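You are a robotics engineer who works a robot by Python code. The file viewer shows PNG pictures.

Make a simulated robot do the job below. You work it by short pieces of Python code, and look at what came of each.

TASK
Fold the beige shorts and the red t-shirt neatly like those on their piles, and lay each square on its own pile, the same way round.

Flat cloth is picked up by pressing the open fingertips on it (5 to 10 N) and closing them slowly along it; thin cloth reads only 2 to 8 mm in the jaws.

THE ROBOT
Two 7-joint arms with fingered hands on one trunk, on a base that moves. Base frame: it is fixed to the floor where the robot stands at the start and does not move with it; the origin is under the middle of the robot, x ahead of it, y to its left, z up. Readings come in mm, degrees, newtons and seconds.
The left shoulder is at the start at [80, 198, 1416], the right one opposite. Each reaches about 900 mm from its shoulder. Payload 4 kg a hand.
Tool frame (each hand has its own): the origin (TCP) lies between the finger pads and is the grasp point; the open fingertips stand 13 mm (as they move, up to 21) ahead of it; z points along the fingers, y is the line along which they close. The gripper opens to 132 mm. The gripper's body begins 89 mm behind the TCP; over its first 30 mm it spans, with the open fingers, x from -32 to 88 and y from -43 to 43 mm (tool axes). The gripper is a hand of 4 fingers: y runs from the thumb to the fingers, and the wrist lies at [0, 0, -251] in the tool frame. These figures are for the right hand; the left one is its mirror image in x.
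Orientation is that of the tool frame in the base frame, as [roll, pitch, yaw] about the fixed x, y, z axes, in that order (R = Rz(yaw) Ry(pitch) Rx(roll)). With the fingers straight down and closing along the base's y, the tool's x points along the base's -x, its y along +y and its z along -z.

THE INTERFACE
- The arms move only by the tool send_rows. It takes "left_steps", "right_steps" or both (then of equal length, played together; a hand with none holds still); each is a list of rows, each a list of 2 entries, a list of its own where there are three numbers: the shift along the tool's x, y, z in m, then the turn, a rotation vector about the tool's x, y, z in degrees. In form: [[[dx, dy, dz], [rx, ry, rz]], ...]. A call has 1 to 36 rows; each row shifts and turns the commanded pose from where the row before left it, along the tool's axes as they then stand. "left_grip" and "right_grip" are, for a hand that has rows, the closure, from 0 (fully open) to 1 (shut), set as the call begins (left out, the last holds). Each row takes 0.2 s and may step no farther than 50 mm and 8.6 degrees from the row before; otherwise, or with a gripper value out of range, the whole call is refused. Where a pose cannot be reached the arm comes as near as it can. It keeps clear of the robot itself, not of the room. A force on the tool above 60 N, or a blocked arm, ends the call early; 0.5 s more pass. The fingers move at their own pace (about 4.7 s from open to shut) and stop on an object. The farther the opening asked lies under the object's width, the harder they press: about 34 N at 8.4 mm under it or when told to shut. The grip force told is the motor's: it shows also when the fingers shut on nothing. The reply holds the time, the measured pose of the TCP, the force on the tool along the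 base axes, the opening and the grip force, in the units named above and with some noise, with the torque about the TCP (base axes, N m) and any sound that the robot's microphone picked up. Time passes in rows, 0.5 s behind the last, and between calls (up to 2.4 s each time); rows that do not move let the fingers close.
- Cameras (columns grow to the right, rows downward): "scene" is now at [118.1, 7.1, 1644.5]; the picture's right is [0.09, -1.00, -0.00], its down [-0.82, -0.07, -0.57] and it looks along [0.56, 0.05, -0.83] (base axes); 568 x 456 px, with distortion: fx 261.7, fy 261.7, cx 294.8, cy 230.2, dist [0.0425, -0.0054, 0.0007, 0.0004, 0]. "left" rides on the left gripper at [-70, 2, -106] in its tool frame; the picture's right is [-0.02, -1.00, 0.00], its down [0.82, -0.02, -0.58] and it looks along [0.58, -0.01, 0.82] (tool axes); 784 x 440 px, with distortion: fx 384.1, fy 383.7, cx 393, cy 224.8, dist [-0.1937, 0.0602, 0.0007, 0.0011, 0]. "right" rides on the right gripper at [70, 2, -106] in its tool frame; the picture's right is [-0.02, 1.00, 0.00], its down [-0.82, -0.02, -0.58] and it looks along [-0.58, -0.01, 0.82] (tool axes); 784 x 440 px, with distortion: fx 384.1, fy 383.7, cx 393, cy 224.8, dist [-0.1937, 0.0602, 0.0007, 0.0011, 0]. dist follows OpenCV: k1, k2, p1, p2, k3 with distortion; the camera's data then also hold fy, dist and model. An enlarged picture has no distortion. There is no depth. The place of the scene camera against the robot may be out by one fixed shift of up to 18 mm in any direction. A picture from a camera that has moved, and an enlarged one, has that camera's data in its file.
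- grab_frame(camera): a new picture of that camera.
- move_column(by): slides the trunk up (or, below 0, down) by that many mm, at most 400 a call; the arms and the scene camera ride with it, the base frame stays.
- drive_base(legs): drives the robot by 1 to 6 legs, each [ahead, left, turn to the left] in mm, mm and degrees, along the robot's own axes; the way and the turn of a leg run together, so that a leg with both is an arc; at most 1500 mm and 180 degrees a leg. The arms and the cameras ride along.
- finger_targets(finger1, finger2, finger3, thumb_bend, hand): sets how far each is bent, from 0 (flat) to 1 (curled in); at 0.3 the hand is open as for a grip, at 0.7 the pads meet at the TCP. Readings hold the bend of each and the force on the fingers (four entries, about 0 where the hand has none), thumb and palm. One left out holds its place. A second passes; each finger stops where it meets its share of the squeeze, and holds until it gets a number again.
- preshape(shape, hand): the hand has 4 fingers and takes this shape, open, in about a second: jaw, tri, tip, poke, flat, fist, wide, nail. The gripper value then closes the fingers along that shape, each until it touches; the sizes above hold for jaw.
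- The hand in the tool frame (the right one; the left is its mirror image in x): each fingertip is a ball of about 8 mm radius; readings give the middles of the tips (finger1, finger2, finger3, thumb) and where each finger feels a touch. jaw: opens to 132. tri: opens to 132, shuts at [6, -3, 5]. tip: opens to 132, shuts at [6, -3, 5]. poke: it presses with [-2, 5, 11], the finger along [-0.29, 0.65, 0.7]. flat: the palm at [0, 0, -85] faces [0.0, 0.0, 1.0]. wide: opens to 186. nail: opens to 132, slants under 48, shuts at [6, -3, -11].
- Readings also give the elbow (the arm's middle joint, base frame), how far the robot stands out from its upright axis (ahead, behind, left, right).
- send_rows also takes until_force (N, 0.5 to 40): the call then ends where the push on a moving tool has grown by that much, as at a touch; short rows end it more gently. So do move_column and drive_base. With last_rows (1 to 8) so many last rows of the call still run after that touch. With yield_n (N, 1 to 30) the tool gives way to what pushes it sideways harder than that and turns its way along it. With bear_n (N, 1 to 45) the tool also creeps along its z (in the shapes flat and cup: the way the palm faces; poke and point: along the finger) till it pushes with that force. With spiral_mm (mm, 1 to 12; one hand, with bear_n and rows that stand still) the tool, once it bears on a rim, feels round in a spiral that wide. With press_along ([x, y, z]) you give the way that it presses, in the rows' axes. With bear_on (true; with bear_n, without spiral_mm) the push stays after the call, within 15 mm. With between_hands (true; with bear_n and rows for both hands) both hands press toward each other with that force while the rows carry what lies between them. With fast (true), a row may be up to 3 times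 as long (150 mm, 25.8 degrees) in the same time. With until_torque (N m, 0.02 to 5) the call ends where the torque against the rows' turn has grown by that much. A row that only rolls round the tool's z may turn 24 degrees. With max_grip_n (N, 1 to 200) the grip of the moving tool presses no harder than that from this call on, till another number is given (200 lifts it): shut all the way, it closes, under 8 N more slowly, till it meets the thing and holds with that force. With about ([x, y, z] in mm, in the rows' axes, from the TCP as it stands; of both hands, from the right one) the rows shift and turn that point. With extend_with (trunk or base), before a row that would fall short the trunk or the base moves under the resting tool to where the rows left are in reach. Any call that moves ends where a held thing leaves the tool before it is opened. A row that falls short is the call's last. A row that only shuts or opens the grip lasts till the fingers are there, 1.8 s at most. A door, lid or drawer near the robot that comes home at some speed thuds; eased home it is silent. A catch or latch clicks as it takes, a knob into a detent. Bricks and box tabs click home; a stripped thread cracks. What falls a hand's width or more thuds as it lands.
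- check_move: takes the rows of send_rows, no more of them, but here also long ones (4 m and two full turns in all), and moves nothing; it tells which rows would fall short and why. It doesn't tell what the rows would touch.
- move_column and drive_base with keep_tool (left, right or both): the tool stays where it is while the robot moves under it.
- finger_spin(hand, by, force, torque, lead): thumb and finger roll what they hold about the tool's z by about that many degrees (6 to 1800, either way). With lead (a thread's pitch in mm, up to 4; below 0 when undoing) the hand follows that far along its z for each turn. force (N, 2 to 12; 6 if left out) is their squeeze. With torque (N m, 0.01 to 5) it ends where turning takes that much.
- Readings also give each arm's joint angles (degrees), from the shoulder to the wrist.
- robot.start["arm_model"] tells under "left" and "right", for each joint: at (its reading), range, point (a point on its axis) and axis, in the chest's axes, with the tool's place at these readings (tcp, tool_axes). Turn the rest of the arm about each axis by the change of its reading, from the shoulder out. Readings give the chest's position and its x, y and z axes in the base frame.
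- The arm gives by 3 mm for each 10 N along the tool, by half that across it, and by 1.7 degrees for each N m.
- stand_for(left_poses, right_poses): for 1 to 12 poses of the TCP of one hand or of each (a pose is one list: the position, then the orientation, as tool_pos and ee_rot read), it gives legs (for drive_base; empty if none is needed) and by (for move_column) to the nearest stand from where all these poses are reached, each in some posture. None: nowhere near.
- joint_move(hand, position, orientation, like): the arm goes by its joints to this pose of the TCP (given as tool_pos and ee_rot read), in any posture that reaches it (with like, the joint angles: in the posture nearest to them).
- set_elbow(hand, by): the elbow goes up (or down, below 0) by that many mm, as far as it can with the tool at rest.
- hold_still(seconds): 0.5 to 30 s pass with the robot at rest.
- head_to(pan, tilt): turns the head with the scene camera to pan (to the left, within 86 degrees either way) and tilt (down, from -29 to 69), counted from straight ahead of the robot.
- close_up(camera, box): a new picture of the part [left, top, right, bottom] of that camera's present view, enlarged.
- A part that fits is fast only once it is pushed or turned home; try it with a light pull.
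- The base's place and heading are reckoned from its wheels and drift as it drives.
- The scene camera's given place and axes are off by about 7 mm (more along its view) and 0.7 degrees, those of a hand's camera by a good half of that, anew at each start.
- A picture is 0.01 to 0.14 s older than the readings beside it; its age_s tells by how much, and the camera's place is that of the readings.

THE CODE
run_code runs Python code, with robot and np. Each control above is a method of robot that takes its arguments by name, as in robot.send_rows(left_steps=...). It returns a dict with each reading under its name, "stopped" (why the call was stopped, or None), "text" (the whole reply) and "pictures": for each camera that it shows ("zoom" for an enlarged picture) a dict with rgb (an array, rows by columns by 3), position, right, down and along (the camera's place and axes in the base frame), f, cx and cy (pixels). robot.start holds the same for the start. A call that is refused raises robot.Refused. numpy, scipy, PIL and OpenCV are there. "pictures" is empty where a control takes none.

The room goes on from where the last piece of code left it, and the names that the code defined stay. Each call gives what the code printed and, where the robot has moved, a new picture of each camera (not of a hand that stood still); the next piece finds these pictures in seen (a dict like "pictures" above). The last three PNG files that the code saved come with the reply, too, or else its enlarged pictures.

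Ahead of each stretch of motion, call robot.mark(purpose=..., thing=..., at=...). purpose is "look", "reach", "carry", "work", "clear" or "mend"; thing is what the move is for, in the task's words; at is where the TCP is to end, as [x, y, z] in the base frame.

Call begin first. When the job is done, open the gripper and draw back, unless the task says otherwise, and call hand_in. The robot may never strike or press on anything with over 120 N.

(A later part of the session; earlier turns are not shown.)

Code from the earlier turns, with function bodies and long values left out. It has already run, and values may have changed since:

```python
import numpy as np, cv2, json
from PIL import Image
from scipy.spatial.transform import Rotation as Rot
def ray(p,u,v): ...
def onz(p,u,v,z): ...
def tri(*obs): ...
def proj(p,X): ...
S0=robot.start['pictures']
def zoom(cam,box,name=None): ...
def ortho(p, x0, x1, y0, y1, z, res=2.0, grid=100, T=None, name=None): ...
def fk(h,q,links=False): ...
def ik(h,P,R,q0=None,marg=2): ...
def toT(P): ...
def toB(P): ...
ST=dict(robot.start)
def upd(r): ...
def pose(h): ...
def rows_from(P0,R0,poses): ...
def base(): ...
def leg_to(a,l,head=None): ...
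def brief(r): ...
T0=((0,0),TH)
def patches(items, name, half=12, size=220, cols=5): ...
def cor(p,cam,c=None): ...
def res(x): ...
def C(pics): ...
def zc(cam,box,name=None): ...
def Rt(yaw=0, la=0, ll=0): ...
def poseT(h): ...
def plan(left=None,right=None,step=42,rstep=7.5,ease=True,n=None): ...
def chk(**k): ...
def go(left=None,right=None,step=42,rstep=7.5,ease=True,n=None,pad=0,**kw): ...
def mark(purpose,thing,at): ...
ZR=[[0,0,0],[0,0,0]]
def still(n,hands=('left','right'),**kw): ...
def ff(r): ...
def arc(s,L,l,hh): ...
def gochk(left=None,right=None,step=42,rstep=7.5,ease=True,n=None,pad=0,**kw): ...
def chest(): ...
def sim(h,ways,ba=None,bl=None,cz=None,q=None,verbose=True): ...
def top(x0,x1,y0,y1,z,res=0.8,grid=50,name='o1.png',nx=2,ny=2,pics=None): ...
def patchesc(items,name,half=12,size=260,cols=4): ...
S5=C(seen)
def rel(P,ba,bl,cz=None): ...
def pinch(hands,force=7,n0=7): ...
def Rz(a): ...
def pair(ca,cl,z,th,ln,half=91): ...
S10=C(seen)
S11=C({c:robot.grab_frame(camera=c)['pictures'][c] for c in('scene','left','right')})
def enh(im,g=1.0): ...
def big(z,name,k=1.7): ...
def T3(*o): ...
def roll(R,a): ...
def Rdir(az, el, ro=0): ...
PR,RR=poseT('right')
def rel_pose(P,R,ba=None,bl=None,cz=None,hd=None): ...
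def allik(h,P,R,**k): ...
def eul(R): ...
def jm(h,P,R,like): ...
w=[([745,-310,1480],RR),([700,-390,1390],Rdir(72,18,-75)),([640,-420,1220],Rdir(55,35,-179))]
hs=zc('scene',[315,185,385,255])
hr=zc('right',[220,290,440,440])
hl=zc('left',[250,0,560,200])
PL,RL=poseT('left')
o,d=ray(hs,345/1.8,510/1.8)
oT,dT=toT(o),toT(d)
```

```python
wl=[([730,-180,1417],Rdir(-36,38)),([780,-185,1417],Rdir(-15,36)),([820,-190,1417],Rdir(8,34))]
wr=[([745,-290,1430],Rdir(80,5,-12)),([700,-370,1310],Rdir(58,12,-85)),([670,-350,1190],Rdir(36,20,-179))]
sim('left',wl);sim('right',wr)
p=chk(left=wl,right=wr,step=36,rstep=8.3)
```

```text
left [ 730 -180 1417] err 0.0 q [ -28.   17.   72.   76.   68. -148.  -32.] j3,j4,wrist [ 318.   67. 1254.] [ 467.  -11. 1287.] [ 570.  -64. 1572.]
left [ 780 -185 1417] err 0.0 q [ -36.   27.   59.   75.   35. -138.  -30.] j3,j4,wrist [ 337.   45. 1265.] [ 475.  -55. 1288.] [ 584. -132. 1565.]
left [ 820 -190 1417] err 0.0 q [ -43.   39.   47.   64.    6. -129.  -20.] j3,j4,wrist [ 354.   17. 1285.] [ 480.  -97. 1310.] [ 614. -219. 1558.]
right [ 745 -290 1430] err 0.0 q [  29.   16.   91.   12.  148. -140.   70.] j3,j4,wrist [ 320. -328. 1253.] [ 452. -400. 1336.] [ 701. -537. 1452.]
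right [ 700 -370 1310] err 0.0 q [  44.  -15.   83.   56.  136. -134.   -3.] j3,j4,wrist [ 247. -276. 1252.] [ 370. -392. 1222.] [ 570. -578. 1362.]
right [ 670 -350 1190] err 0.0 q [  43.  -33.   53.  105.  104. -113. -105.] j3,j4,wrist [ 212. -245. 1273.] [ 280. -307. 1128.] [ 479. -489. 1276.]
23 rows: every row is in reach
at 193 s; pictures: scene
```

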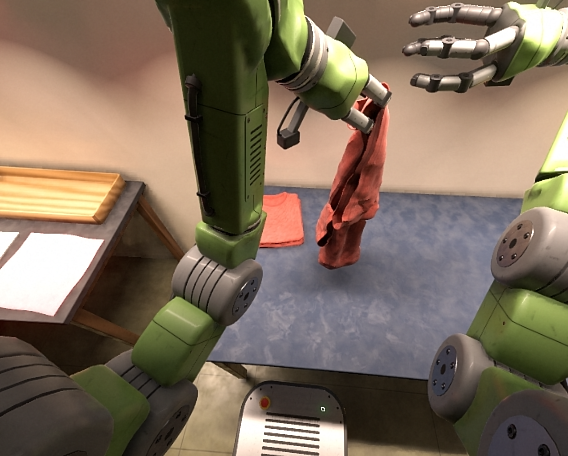

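```python
mark('carry','red t-shirt',[700,-470,1417])
r=robot.drive_base(legs=[leg_to(190,-420)]);brief(r)
b=toT(base()[:2]);da,dl=b[0]-200,b[1]+107
sh=lambda P:[P[0]+da,P[1]+dl,P[2]]
wl=[(sh([730,-150,1417]),Rdir(-36,38)),(sh([780,-80,1417]),Rdir(-15,34)),(sh([820,-20,1417]),Rdir(6,28))]
wr=[(sh([745,-280,1430]),Rdir(80,5,-12)),(sh([700,-290,1310]),Rdir(58,12,-85)),(sh([670,-190,1190]),Rdir(38,20,-179))]
mark('reach','red t-shirt',wr[-1][0])
r=gochk(left=wl,right=wr,step=36,rstep=8.3,pad=5,right_grip=0.5)
```

```text
t=196.4 stopped=None
left: T=[ 690.3 -503.9 1416.7] rot=[-179.5, -51.9, -22.7] F=[-3.3, -0.4, 2.6] w=0.0 gf=34.6 q=[-24.4, 10.9, 79.5, 74.7, 81.5, -151.0, -33.7]
right: T=[ 738.1 -570.8 1474.6] rot=[-176.0, -85.1, 109.3] F=[0.1, 2.8, 1.0] w=73.1 gf=0.1 q=[22.7, 31.2, 85.2, 3.4, 154.3, -145.0, 88.0]
base T=[ 183.6 -423.6] hd=24.4 chest z=1414.5
t=201.4 stopped=stopped in row 22 (right hand): the arm was blocked (upper arm on the robot's body); the commanded pose is now the measured one
left: T=[ 797.1 -345.7 1416.1] rot=[179.9, -60.5, 25.0] F=[-3.6, -1.9, 2.3] w=0.0 gf=33.6 q=[-21.0, 16.3, 62.2, 86.6, 30.0, -133.6, -34.9]
right: T=[ 659.3 -541.4 1217.2] rot=[133.7, 58.5, -163.0] F=[0.2, -0.3, 0.9] w=66.0 gf=0.1 q=[19.7, -43.7, 63.3, 108.9, 88.1, -101.1, -79.5]
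base T=[ 183.6 -423.6] hd=24.4 chest z=1414.3
left joints allow a turn about the tool's z of: [150.0, -210.0]
right joints allow a turn about the tool's z of: [0.0, -100.0]
the right upper arm leant on something, up to 35 N
hardest press of base, trunk or arm so far: 33 N
stops so far: 1
stopped in row 22 (right hand): the arm was blocked (upper arm on the robot's body); the commanded pose is now the measured one
at 202 s; hardest press of base, trunk or arm so far: 33 N; pictures: scene, right, left
```

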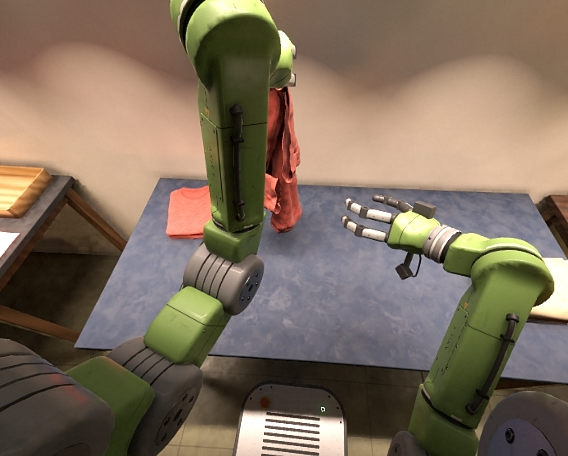

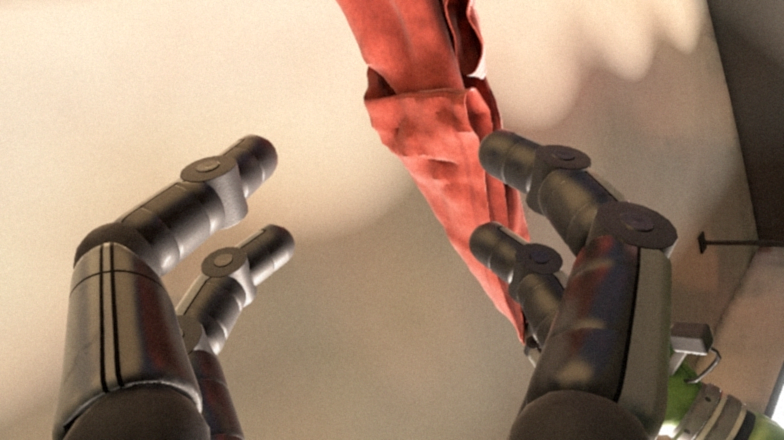

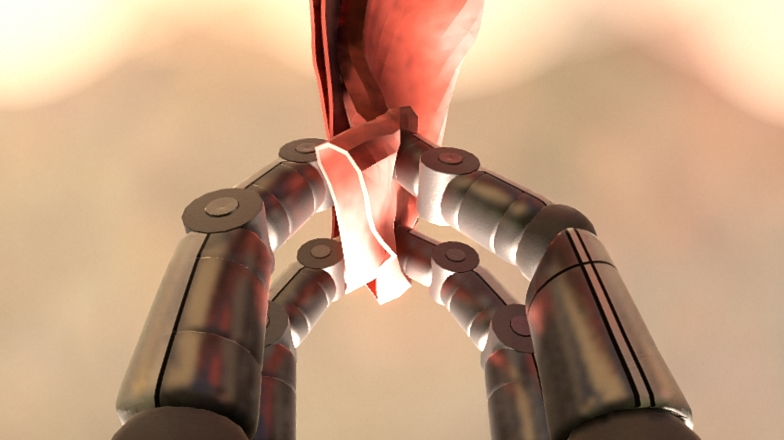

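```python
hs=zc('scene',[235,120,325,240]);big(hs,'za.png',1.8)
hr=zc('right',[310,0,550,200]);big(hr,'zb.png',1.6)
```

```text
at 204 s; hardest press of base, trunk or arm so far: 33 N; pictures: za.png, zb.png
```

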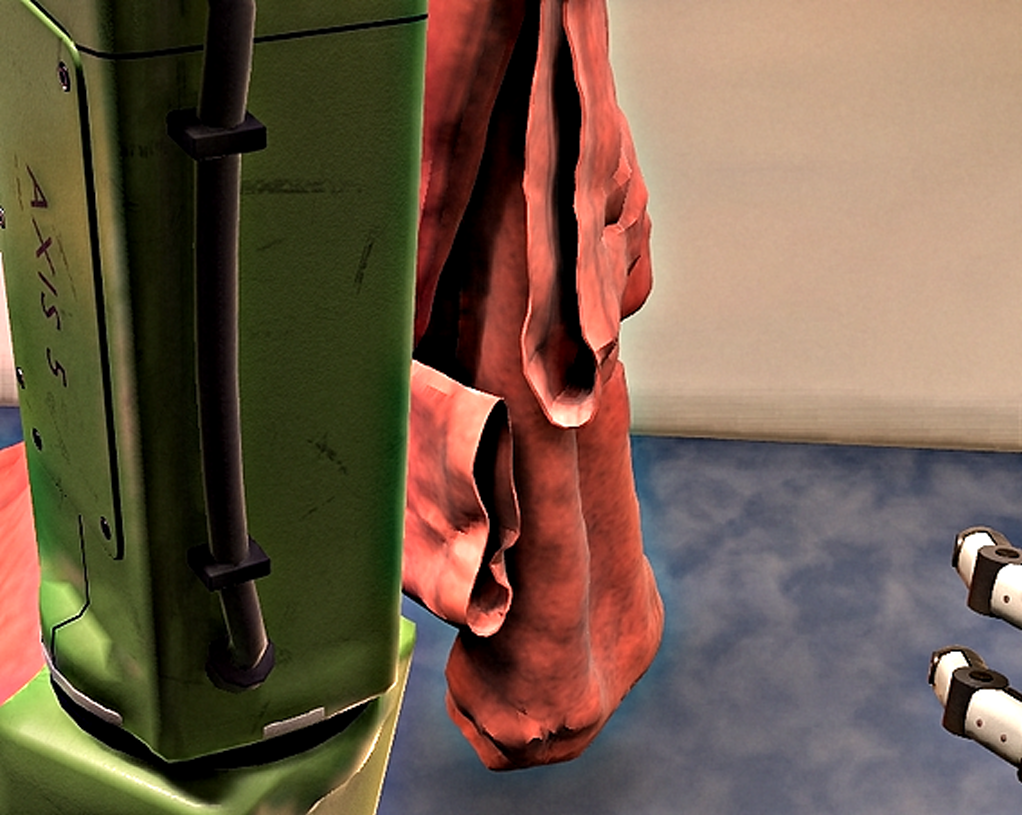

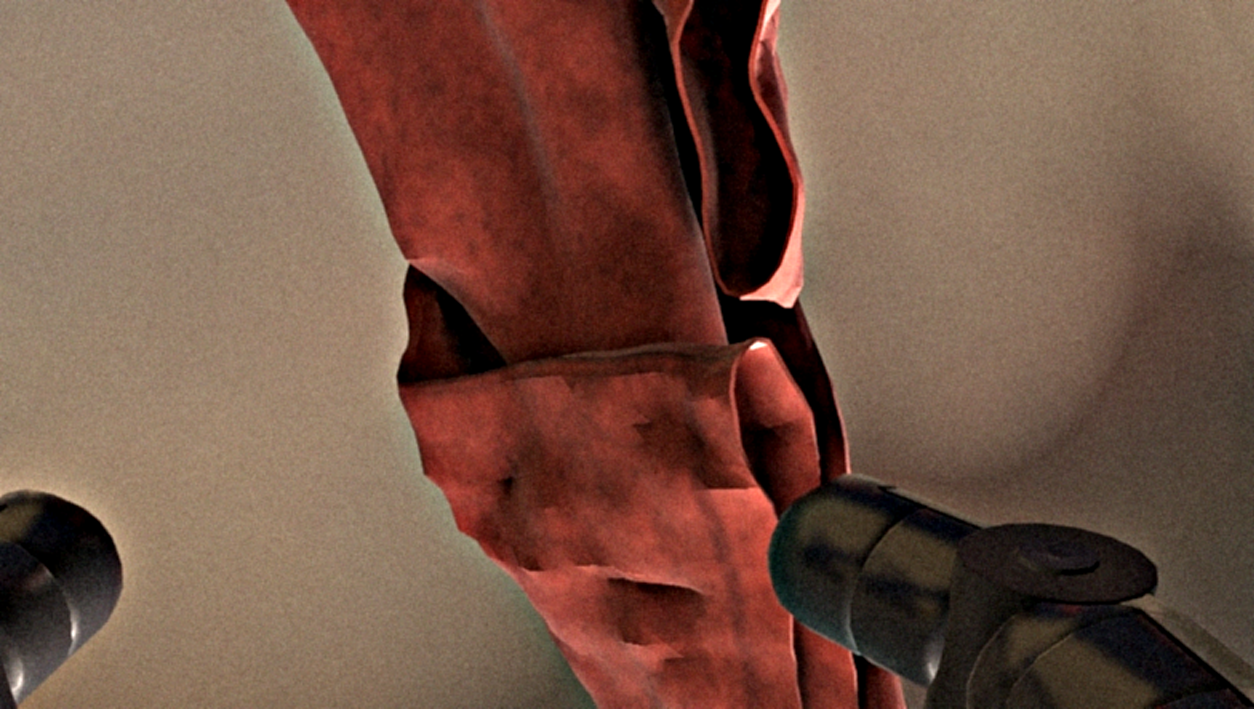

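```python
PL,RL=poseT('left')
B,e=T3((hs,573/1.8,426/1.8),(hr,757/1.6,340/1.6));print(B,e,np.linalg.norm(B-PL))
print('side end',T3((hs,648/1.8,300/1.8),(hr,398/1.6,380/1.6)))
print('hem right layer',T3((hs,580/1.8,232/1.8),(hr,790/1.6,610/1.6)),T3((hs,600/1.8,352/1.8),(hr,752/1.6,490/1.6)))
print('hem left layer',T3((hs,524/1.8,335/1.8),(hr,812/1.6,420/1.6)))
print('sleeve top',T3((hs,500/1.8,400/1.8),(hr,760/1.6,298/1.6)))
```

```text
[ 752.9 -376.5 1184.6] [1.3, 1.3] 237.67179975240987
side end (array([ 865.8, -396.5, 1146.5]), [1.7, 1.7])
hem right layer (array([ 775.9, -376.2, 1249.8]), [3.0, 3.0]) (array([ 760.1, -386.2, 1215.2]), [0.1, 0.1])
hem left layer (array([ 767.2, -356.3, 1208.8]), [4.6, 4.6])
sleeve top (array([ 773.9, -347.2, 1173.7]), [1.4, 1.4])
at 204 s; hardest press of base, trunk or arm so far: 33 N; pictures: none, as the robot has not moved
```

```python
G=np.array([775,-378,1210.]);RG=Rdir(26,16,180);zg=toT(RG[:,2])
w=[([700,-460,1222],Rdir(34,18,-170)),(G-55*zg,RG),(G,RG)]
sim('right',w);sim('left',[(PL,RL)]);print(ST['left_elbow'],toT(ST['left_elbow']))
p=chk(right=w,step=20,rstep=6)
```

```text
right [ 700 -460 1222] err 0.0 q [ -7. -38.  56. 113.  50. -74. -82.] j3,j4,wrist [ 163. -635. 1283.] [ 246. -625. 1133.] [ 502. -594. 1300.]
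right [ 727. -401. 1225.] err 0.0 q [-25. -30.  52. 108.  19. -65. -73.] j3,j4,wrist [ 190. -659. 1269.] [ 278. -617. 1127.] [ 510. -507. 1294.]
right [ 775. -378. 1210.] err 0.0 q [-26. -20.  49.  97.  17. -61. -74.] j3,j4,wrist [ 214. -647. 1256.] [ 317. -598. 1127.] [ 558. -484. 1279.]
left [ 797. -346. 1416.] err 0.0 q [ -21.   17.   62.   86.   30. -133.  -35.] j3,j4,wrist [ 311. -245. 1253.] [ 471. -307. 1255.] [ 578. -348. 1540.]
[554.0, -85.0, 1255.0] [ 469.40487155 -306.26796529 1255.        ]
12 rows: every row is in reach
at 204 s; hardest press of base, trunk or arm so far: 33 N; pictures: scene
```

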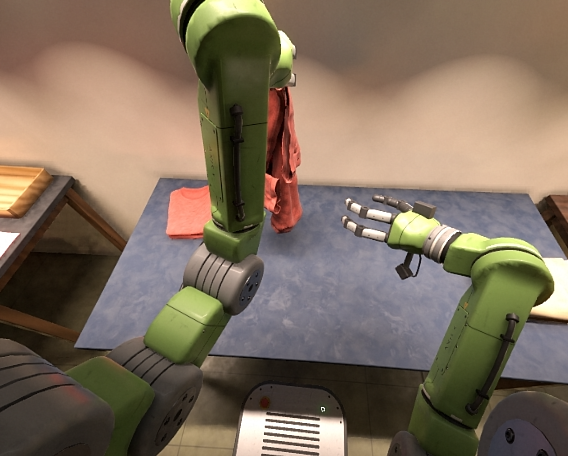

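```python
mark('reach','red t-shirt',G)
r=gochk(right=w[:2],step=20,rstep=6,pad=2)
hs=zc('scene',[240,130,320,210]);big(hs,'za.png',1.5)
hr=zc('right',[270,30,510,230]);big(hr,'zb.png',1.3)
```

```text
t=204.2 stopped=stopped in row 2 (right hand): the arm was blocked (upper arm on the robot's body); the commanded pose is now the measured one
left: T=[ 796.7 -345.7 1416.4] rot=[179.9, -60.5, 25.0] F=[-3.6, -1.8, 2.2] w=0.0 gf=33.7 q=[-21.0, 16.3, 62.3, 86.6, 30.0, -133.6, -34.9]
right: T=[ 659.3 -540.8 1217.6] rot=[133.9, 58.6, -162.9] F=[0.0, 0.9, 2.6] w=66.0 gf=0.1 q=[19.5, -43.7, 63.4, 109.0, 88.0, -101.1, -79.4]
base T=[ 183.6 -423.6] hd=24.4 chest z=1414.2
right joints allow a turn about the tool's z of: [0.0, -100.0]
the right upper arm leant on something, up to 31 N
hardest press of base, trunk or arm so far: 33 N
stops so far: 2
stopped in row 2 (right hand): the arm was blocked (upper arm on the robot's body); the commanded pose is now the measured one
at 204 s; hardest press of base, trunk or arm so far: 33 N; pictures: scene, za.png, zb.png
```

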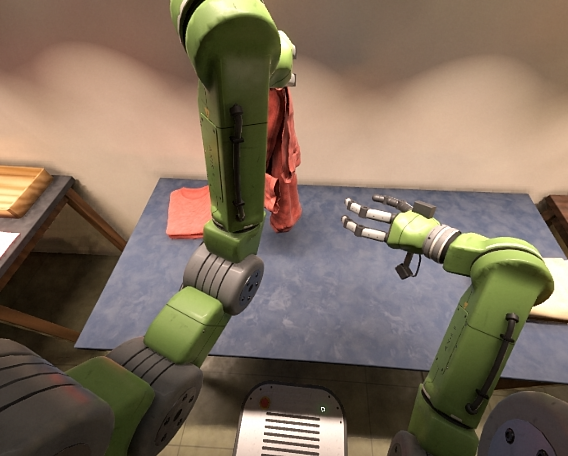

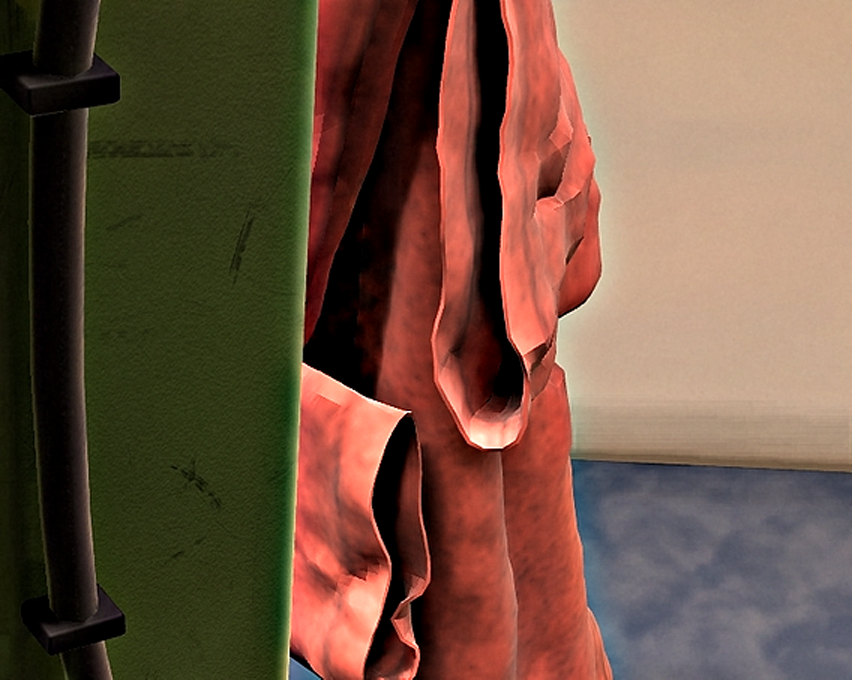

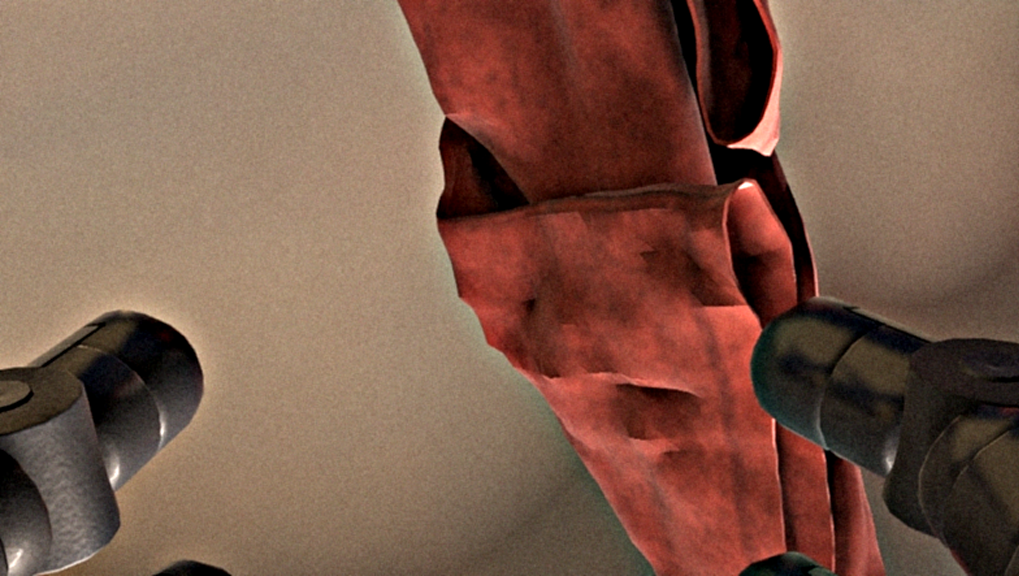

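```python
PR,RR=poseT('right')
u=np.array([np.cos(np.radians(-19.5)),np.sin(np.radians(-19.5)),0])
sim('right',[(PR+u*d_,RR) for d_ in(10,30,75)])
mark('mend','red t-shirt',PR+u*75)
r=gochk(right=[(PR+u*75,None)],step=15)
```

```text
right [ 669. -544. 1218.] err 0.0 q [  19.  -41.   64.  106.   88. -101.  -79.] j3,j4,wrist [ 161. -586. 1288.] [ 252. -618. 1146.] [ 498. -705. 1308.]
right [ 688. -551. 1218.] err 0.0 q [  19.  -37.   64.  102.   88. -101.  -79.] j3,j4,wrist [ 170. -589. 1281.] [ 271. -624. 1146.] [ 517. -712. 1308.]
right [ 730. -566. 1218.] err 0.0 q [  19.  -28.   63.   93.   88. -100.  -80.] j3,j4,wrist [ 192. -597. 1265.] [ 312. -639. 1149.] [ 559. -727. 1308.]
t=206.0 stopped=None
left: T=[ 796.8 -345.9 1416.5] rot=[179.9, -60.5, 25.0] F=[-3.5, -1.7, 2.0] w=0.0 gf=34.0 q=[-21.1, 16.2, 62.4, 86.7, 30.0, -133.7, -34.8]
right: T=[ 730.3 -566.5 1217.8] rot=[133.6, 58.4, -163.0] F=[0.2, 0.7, 1.9] w=66.0 gf=0.1 q=[19.6, -27.9, 63.4, 92.6, 88.1, -100.8, -80.0]
base T=[ 183.6 -423.6] hd=24.4 chest z=1414.3
right joints allow a turn about the tool's z of: [100.0, -100.0]
the right upper arm leant on something, up to 9 N
hardest press of base, trunk or arm so far: 33 N
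stops so far: 2
at 206 s; hardest press of base, trunk or arm so far: 33 N; pictures: scene, right
```

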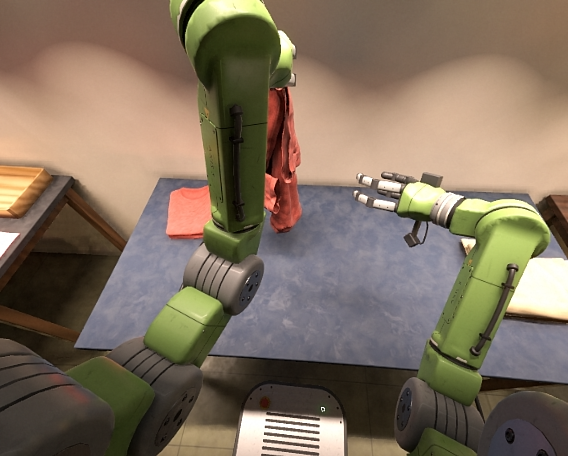

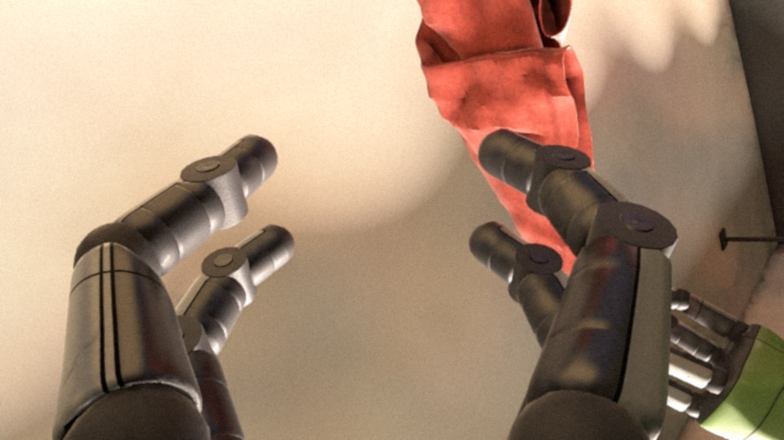

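```python
def guard(p,verbose=True):
    bad=[]
    cp,cR=chest()
    for k,rows in p.items():
        h=k.split('_')[0];P,R=pose(h);q=np.array(ST[h+'_joint angles'],float);worst=None
        for i,(d,rv) in enumerate(rows):
            P=P+R@np.array(d)*1000;R=R@Rot.from_rotvec(rv,degrees=True).as_matrix()
            q,e=ik(h,cR.T@(P-cp),cR.T@R,q,marg=1);pts=fk(h,q,True)[2];x,y=pts[2][0],abs(pts[2][1])
            dist=np.hypot(max(x+70,0),max(y-147,0))
            if dist<56: bad.append((h,i+1,round(dist),q.round().tolist()))
            low=min((cp+cR@pts[j])[2] for j in(3,4,5))
            if low<890: bad.append((h,i+1,'low',round(low)))
    if bad and verbose: print('GUARD',bad[:4])
    return not bad
def gochk(left=None,right=None,step=42,rstep=7.5,ease=True,n=None,pad=0,force=False,**kw):
    p=plan(left,right,step,rstep,ease,n)
    t=robot.check_move(**p)['text']
    if 'every row is in reach' not in t:
        print('NOT RUN:','\n'.join(l for l in t.split('\n') if 'fingertips' not in l)[:1200]);return None
    if not guard(p) and not force: print('NOT RUN');return None
    for k in p: p[k]=p[k]+[ZR]*pad
    r=robot.send_rows(**p,**kw);brief(r);return r
w=[([732,-475,1222],Rdir(36,18,-168)),(G-55*zg,RG)]
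mark('reach','red t-shirt',G)
r=gochk(right=w,step=22,rstep=6,pad=2)
hs=zc('scene',[240,130,320,210]);big(hs,'za.png',1.5)
hr=zc('right',[270,30,510,230]);big(hr,'zb.png',1.3)
```

```text
t=208.5 stopped=None
left: T=[ 796.6 -345.5 1416.5] rot=[179.8, -60.5, 25.0] F=[-3.3, -1.9, 1.7] w=0.0 gf=33.9 q=[-21.0, 16.3, 62.3, 86.6, 30.0, -133.7, -34.9]
right: T=[ 727.3 -400.8 1224.3] rot=[-179.3, 74.0, -128.8] F=[0.0, -2.2, 2.2] w=66.0 gf=0.1 q=[-25.6, -31.7, 54.2, 106.5, 18.1, -64.5, -73.3]
base T=[ 183.6 -423.6] hd=24.4 chest z=1414.2
right joints allow a turn about the tool's z of: [250.0, -100.0]
hardest press of base, trunk or arm so far: 33 N
stops so far: 2
at 209 s; hardest press of base, trunk or arm so far: 33 N; pictures: scene, right, za.png, zb.png
```

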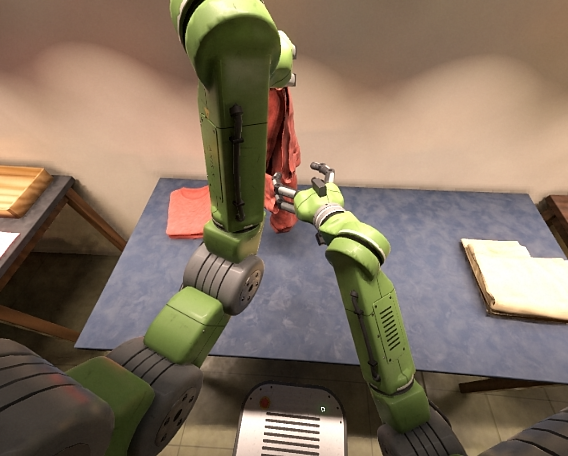

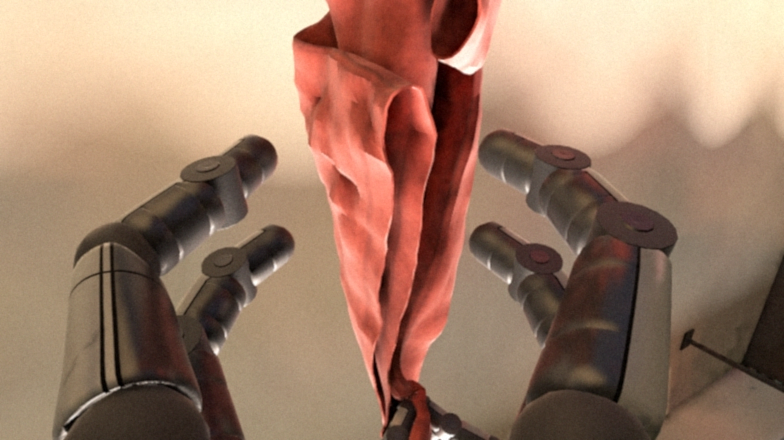

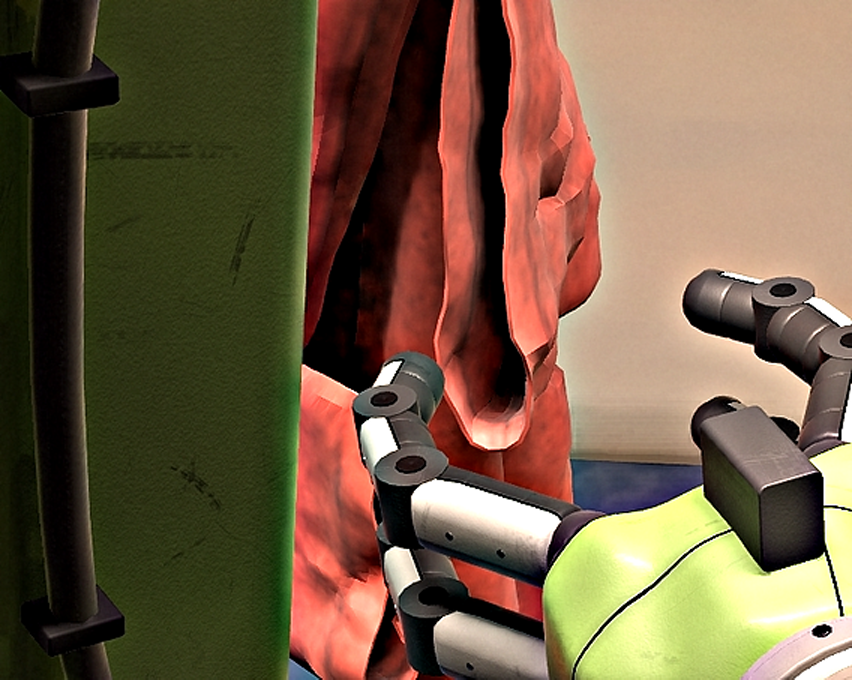

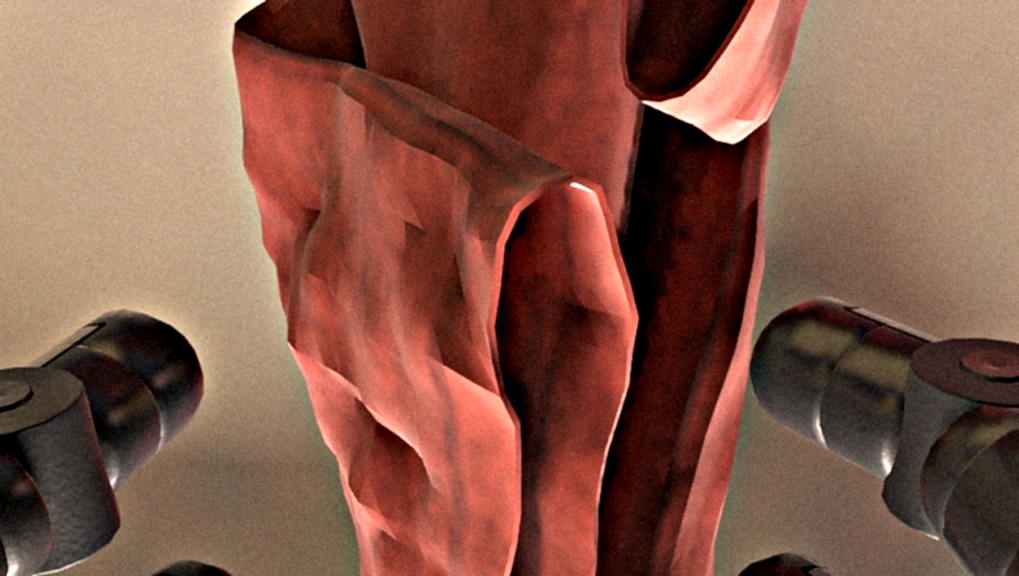

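```python
B2,e=T3((hs,495/1.5,449/1.5),(hr,572/1.3,180/1.3));print(B2,e)
G2=G+(B2-B)+np.array([2,0,0])
r=gochk(right=[(G2,Rdir(22,16,180))],step=15)
hr=zc('right',[270,60,510,300]);big(hr,'zb.png',1.3)
```

```text
[ 754.7 -374.1 1183.8] [0.5, 0.5]
t=210.7 stopped=None
left: T=[ 796.8 -345.1 1416.3] rot=[179.8, -60.5, 25.1] F=[-3.6, -1.8, 1.5] w=0.0 gf=33.3 q=[-21.1, 16.2, 62.3, 86.7, 30.0, -133.7, -34.8]
right: T=[ 779.  -375.6 1209.5] rot=[-179.5, 74.2, -133.1] F=[1.4, -2.0, 2.9] w=66.0 gf=0.1 q=[-28.7, -20.7, 51.4, 94.8, 7.9, -60.2, -67.1]
base T=[ 183.6 -423.6] hd=24.4 chest z=1414.2
right joints allow a turn about the tool's z of: [240.0, -100.0]
hardest press of base, trunk or arm so far: 33 N
stops so far: 2
at 211 s; hardest press of base, trunk or arm so far: 33 N; pictures: scene, right, zb.png
```

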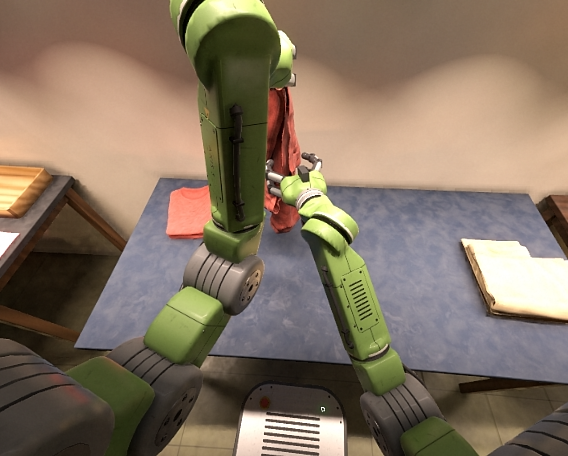

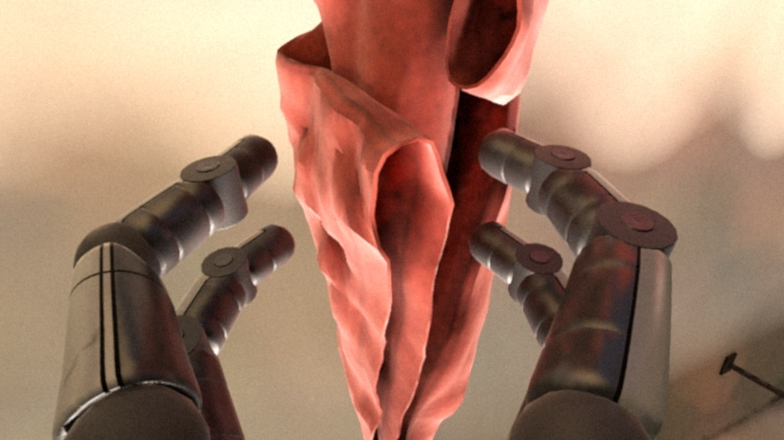

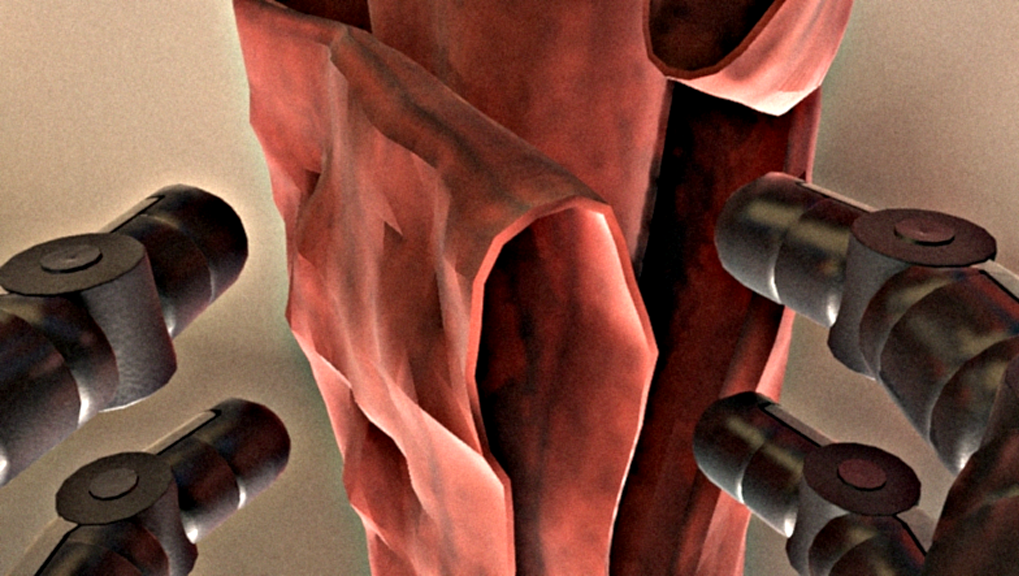

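```python
r=still(3,('right',),right_grip=1)
print(np.round(Rdir(0,25,90)-Rt(90,la=65),2).max(),np.round(Rdir(0,25,-90)-Rt(90,la=65),2).max())
Rk=Rt(90,la=60)
wl=[([795,-325,1400],Rdir(0,29,30)),([792,-310,1370],Rdir(0,30,62)),([790,-305,1335],Rk)]
wr=[([785,-450,1230],Rdir(15,20,150)),([788,-512,1280],Rdir(7,25,120)),([790,-540,1335],Rk)]
sim('left',wl);sim('right',wr)
p=chk(left=wl,right=wr,step=22,rstep=6);print(guard(p))
```

```text
t=214.3 stopped=None
left: T=[ 796.6 -345.1 1416.5] rot=[179.8, -60.5, 25.1] F=[-3.7, -1.8, 1.4] w=0.0 gf=34.7 q=[-21.1, 16.2, 62.3, 86.7, 30.0, -133.7, -34.8]
right: T=[ 778.9 -375.7 1209.8] rot=[-179.4, 74.3, -133.1] F=[1.4, -1.9, 2.9] w=0.0 gf=34.1 q=[-28.7, -20.7, 51.4, 94.8, 8.0, -60.2, -67.1]
base T=[ 183.6 -423.6] hd=24.4 chest z=1414.2
right joints allow a turn about the tool's z of: [240.0, -100.0]
hardest press of base, trunk or arm so far: 33 N
stops so far: 2
-0.0 1.82
left [ 795 -325 1400] err 0.0 q [ -18.   15.   58.   93.   33. -133.  -66.] j3,j4,wrist [ 307. -240. 1252.] [ 470. -292. 1235.] [ 575. -325. 1522.]
left [ 792 -310 1370] err 0.0 q [ -15.   13.   52.  100.   36. -133.  -99.] j3,j4,wrist [ 302. -237. 1250.] [ 463. -280. 1211.] [ 574. -310. 1496.]
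left [ 790 -305 1335] err 0.0 q [ -14.   10.   45.  107.   33. -129. -129.] j3,j4,wrist [ 295. -234. 1249.] [ 448. -273. 1182.] [ 572. -305. 1461.]
right [ 785 -450 1230] err 0.0 q [-21. -22.  56.  98.  14. -73. -95.] j3,j4,wrist [ 207. -645. 1259.] [ 322. -601. 1139.] [ 557. -511. 1316.]
right [ 788 -512 1280] err 0.0 q [ -16.  -19.   65.   96.   20.  -93. -117.] j3,j4,wrist [ 214. -637. 1255.] [ 356. -597. 1166.] [ 562. -540. 1386.]
right [ 790 -540 1335] err 0.0 q [ -15.   -9.   74.   87.   24. -113. -136.] j3,j4,wrist [ 240. -629. 1249.] [ 402. -586. 1209.] [ 572. -540. 1461.]
17 rows: every row is in reach
True
at 215 s; hardest press of base, trunk or arm so far: 33 N; pictures: scene, right
```

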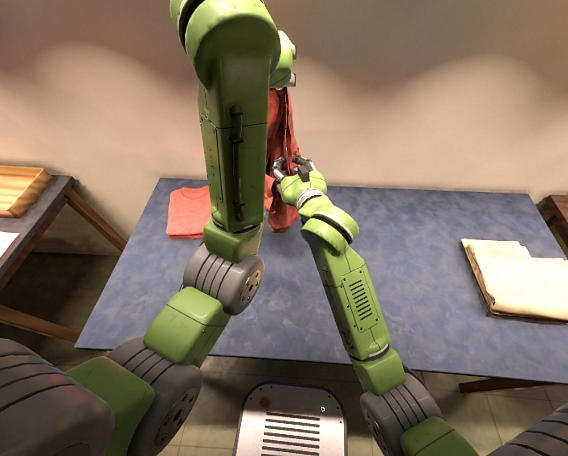

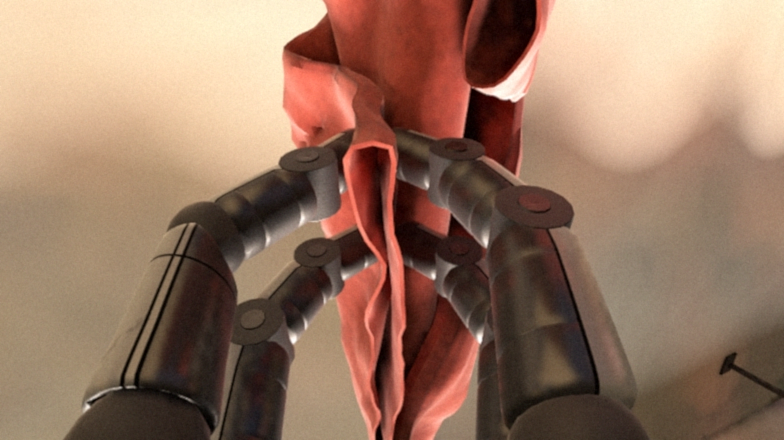

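```python
mark('work','red t-shirt',[790,-540,1335])
r=gochk(left=wl,right=wr,step=22,rstep=6,pad=3)
hs=zc('scene',[225,90,385,270]);big(hs,'za.png',1.8)
```

```text
t=219.9 stopped=None
left: T=[ 790.9 -306.6 1334.3] rot=[-120.1, -0.3, -65.5] F=[-1.0, -0.4, 2.8] w=0.0 gf=34.0 q=[-14.5, 9.6, 46.6, 106.1, 33.5, -129.1, -128.8]
right: T=[ 790.1 -540.8 1334.9] rot=[-120.2, 0.2, -65.9] F=[1.1, -3.0, 0.3] w=0.0 gf=33.5 q=[-15.2, -9.8, 75.9, 85.8, 24.0, -113.4, -135.3]
base T=[ 183.6 -423.6] hd=24.4 chest z=1410.4
left joints allow a turn about the tool's z of: [40.0, -310.0]
right joints allow a turn about the tool's z of: [310.0, -40.0]
hardest press of base, trunk or arm so far: 33 N
stops so far: 2
at 220 s; hardest press of base, trunk or arm so far: 33 N; pictures: scene, right, left, za.png
```

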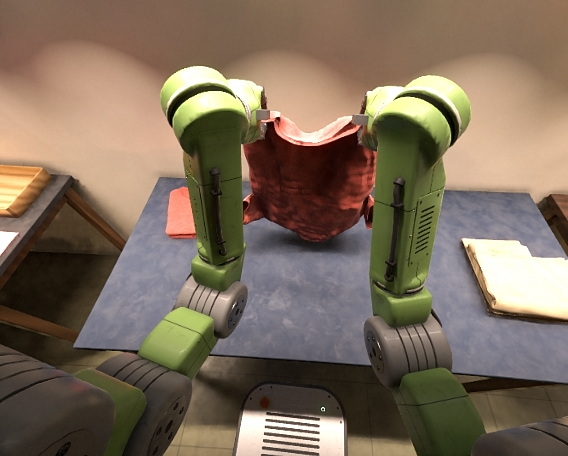

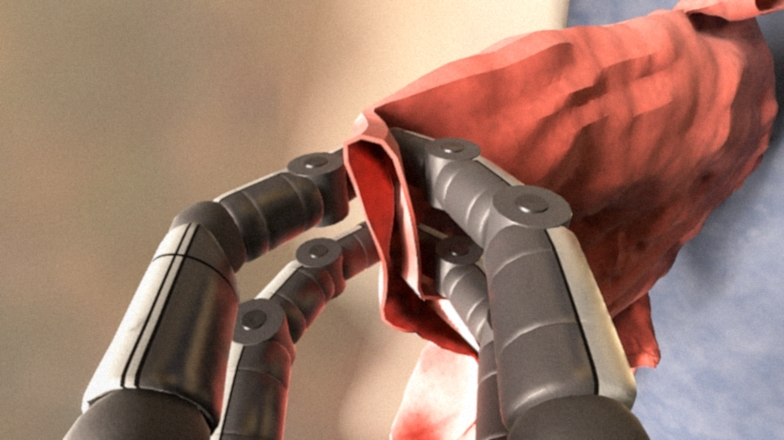

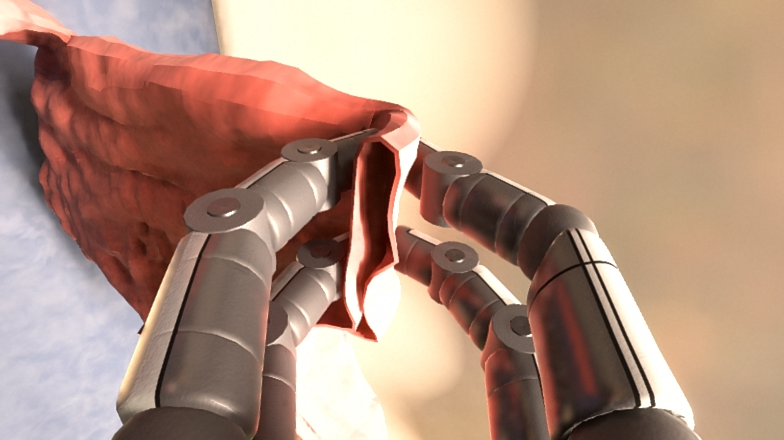

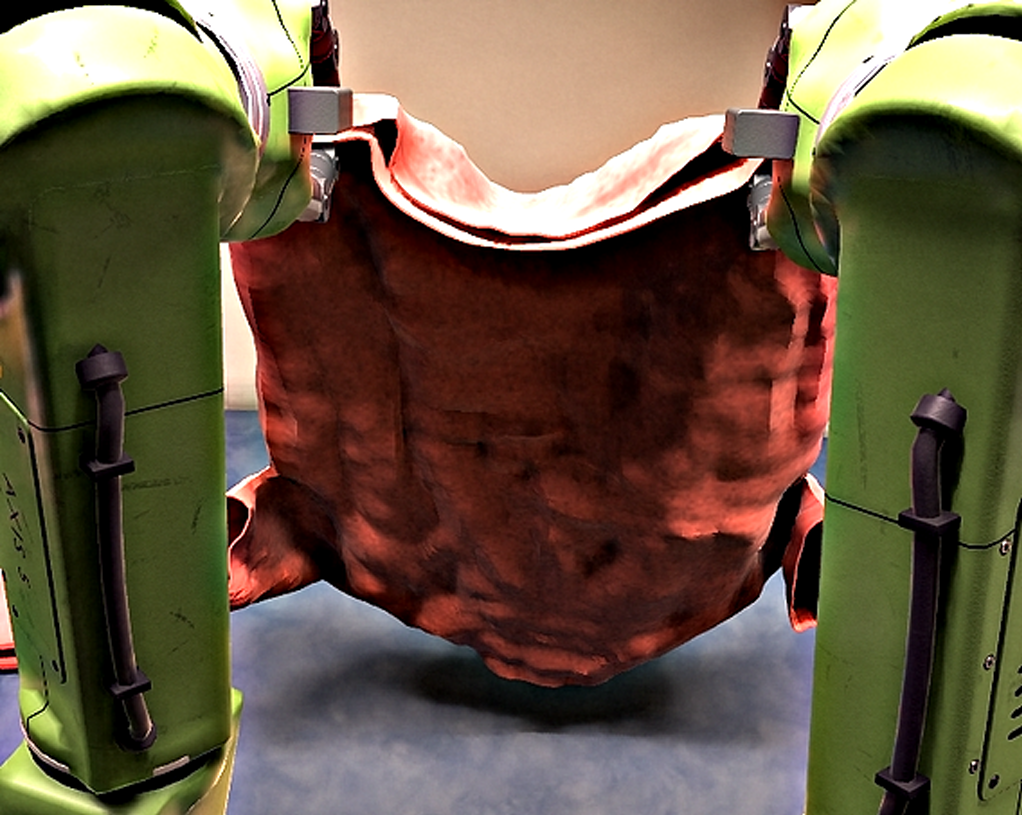

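```python
hs=zc('scene',[265,190,375,255]);Image.fromarray(cv2.resize(np.clip((hs['rgb']/255.)**0.6*255,0,255).astype(np.uint8),None,fx=1.8,fy=1.8,interpolation=cv2.INTER_CUBIC)).save('za.png')
hl=zc('left',[0,60,260,350]);Image.fromarray(np.clip((hl['rgb']/255.)**0.7*255,0,255).astype(np.uint8)).save('zb.png')
hr=zc('right',[560,0,784,380]);Image.fromarray(np.clip((hr['rgb']/255.)**0.7*255,0,255).astype(np.uint8)).save('zc.png')
```

```text
at 221 s; hardest press of base, trunk or arm so far: 33 N; pictures: za.png, zb.png, zc.png
```

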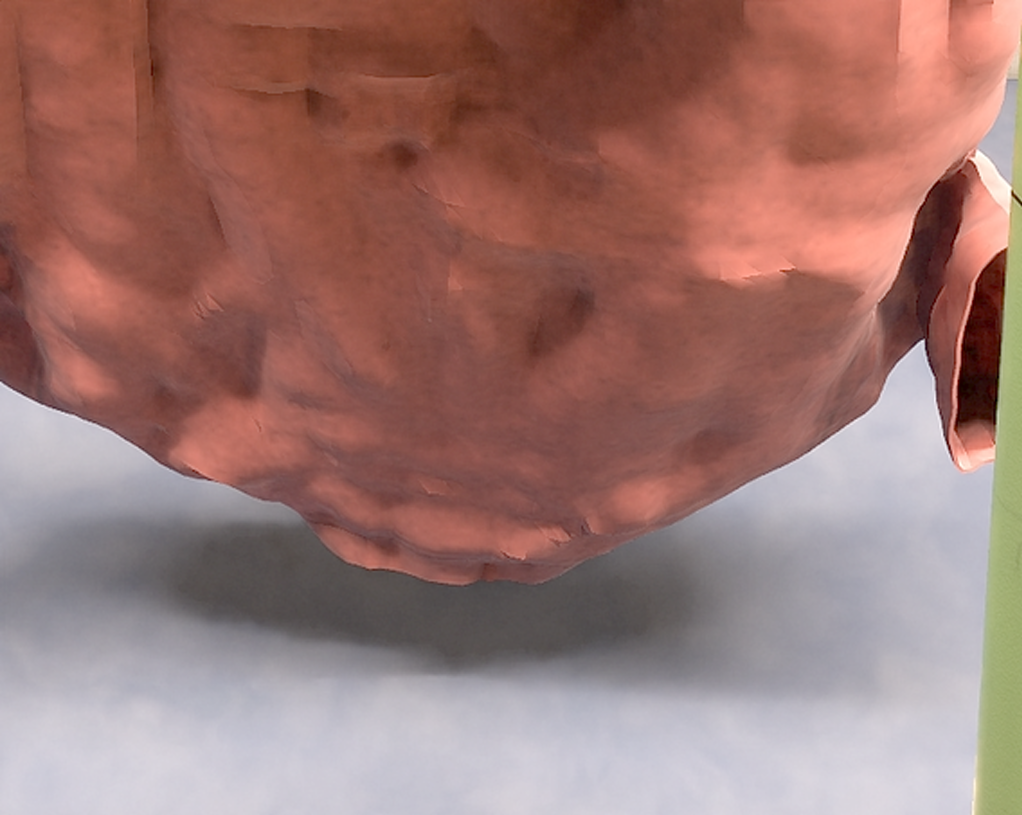

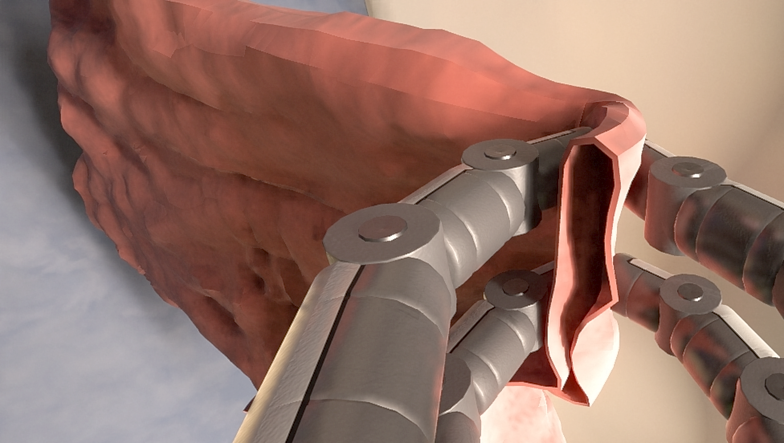

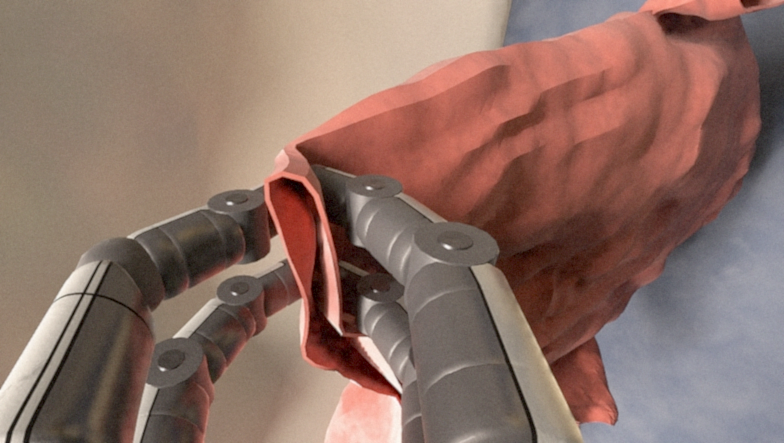

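```python
o,d=ray(hs,490/1.8,583/1.8);oT,dT=toT(o),toT(d)
print([ (oT+dT*(a_-oT[0])/dT[0]).round() for a_ in (760,790,820)])
ims=[ortho([cor(p_,c)],-1500,500,-1500,900,0,res=4.5,grid=200,T=T0) for p_,c in ((S0['left'],'left'),)]
ims+=[ortho([p_],-1500,500,-1500,900,0,res=4.5,grid=200,T=T0) for p_ in (S5['left'],S11['left'],S10['right'])]
g=lambda im:np.clip((im/255.)**0.6*255,0,255).astype(np.uint8)
Image.fromarray(g(np.vstack([np.hstack(ims[:2]),np.hstack(ims[2:])]))).save('o1.png')
```

```text
[array([ 760., -464.,  917.]), array([ 790., -467.,  869.]), array([ 820., -469.,  821.])]
at 221 s; hardest press of base, trunk or arm so far: 33 N; pictures: o1.png
```

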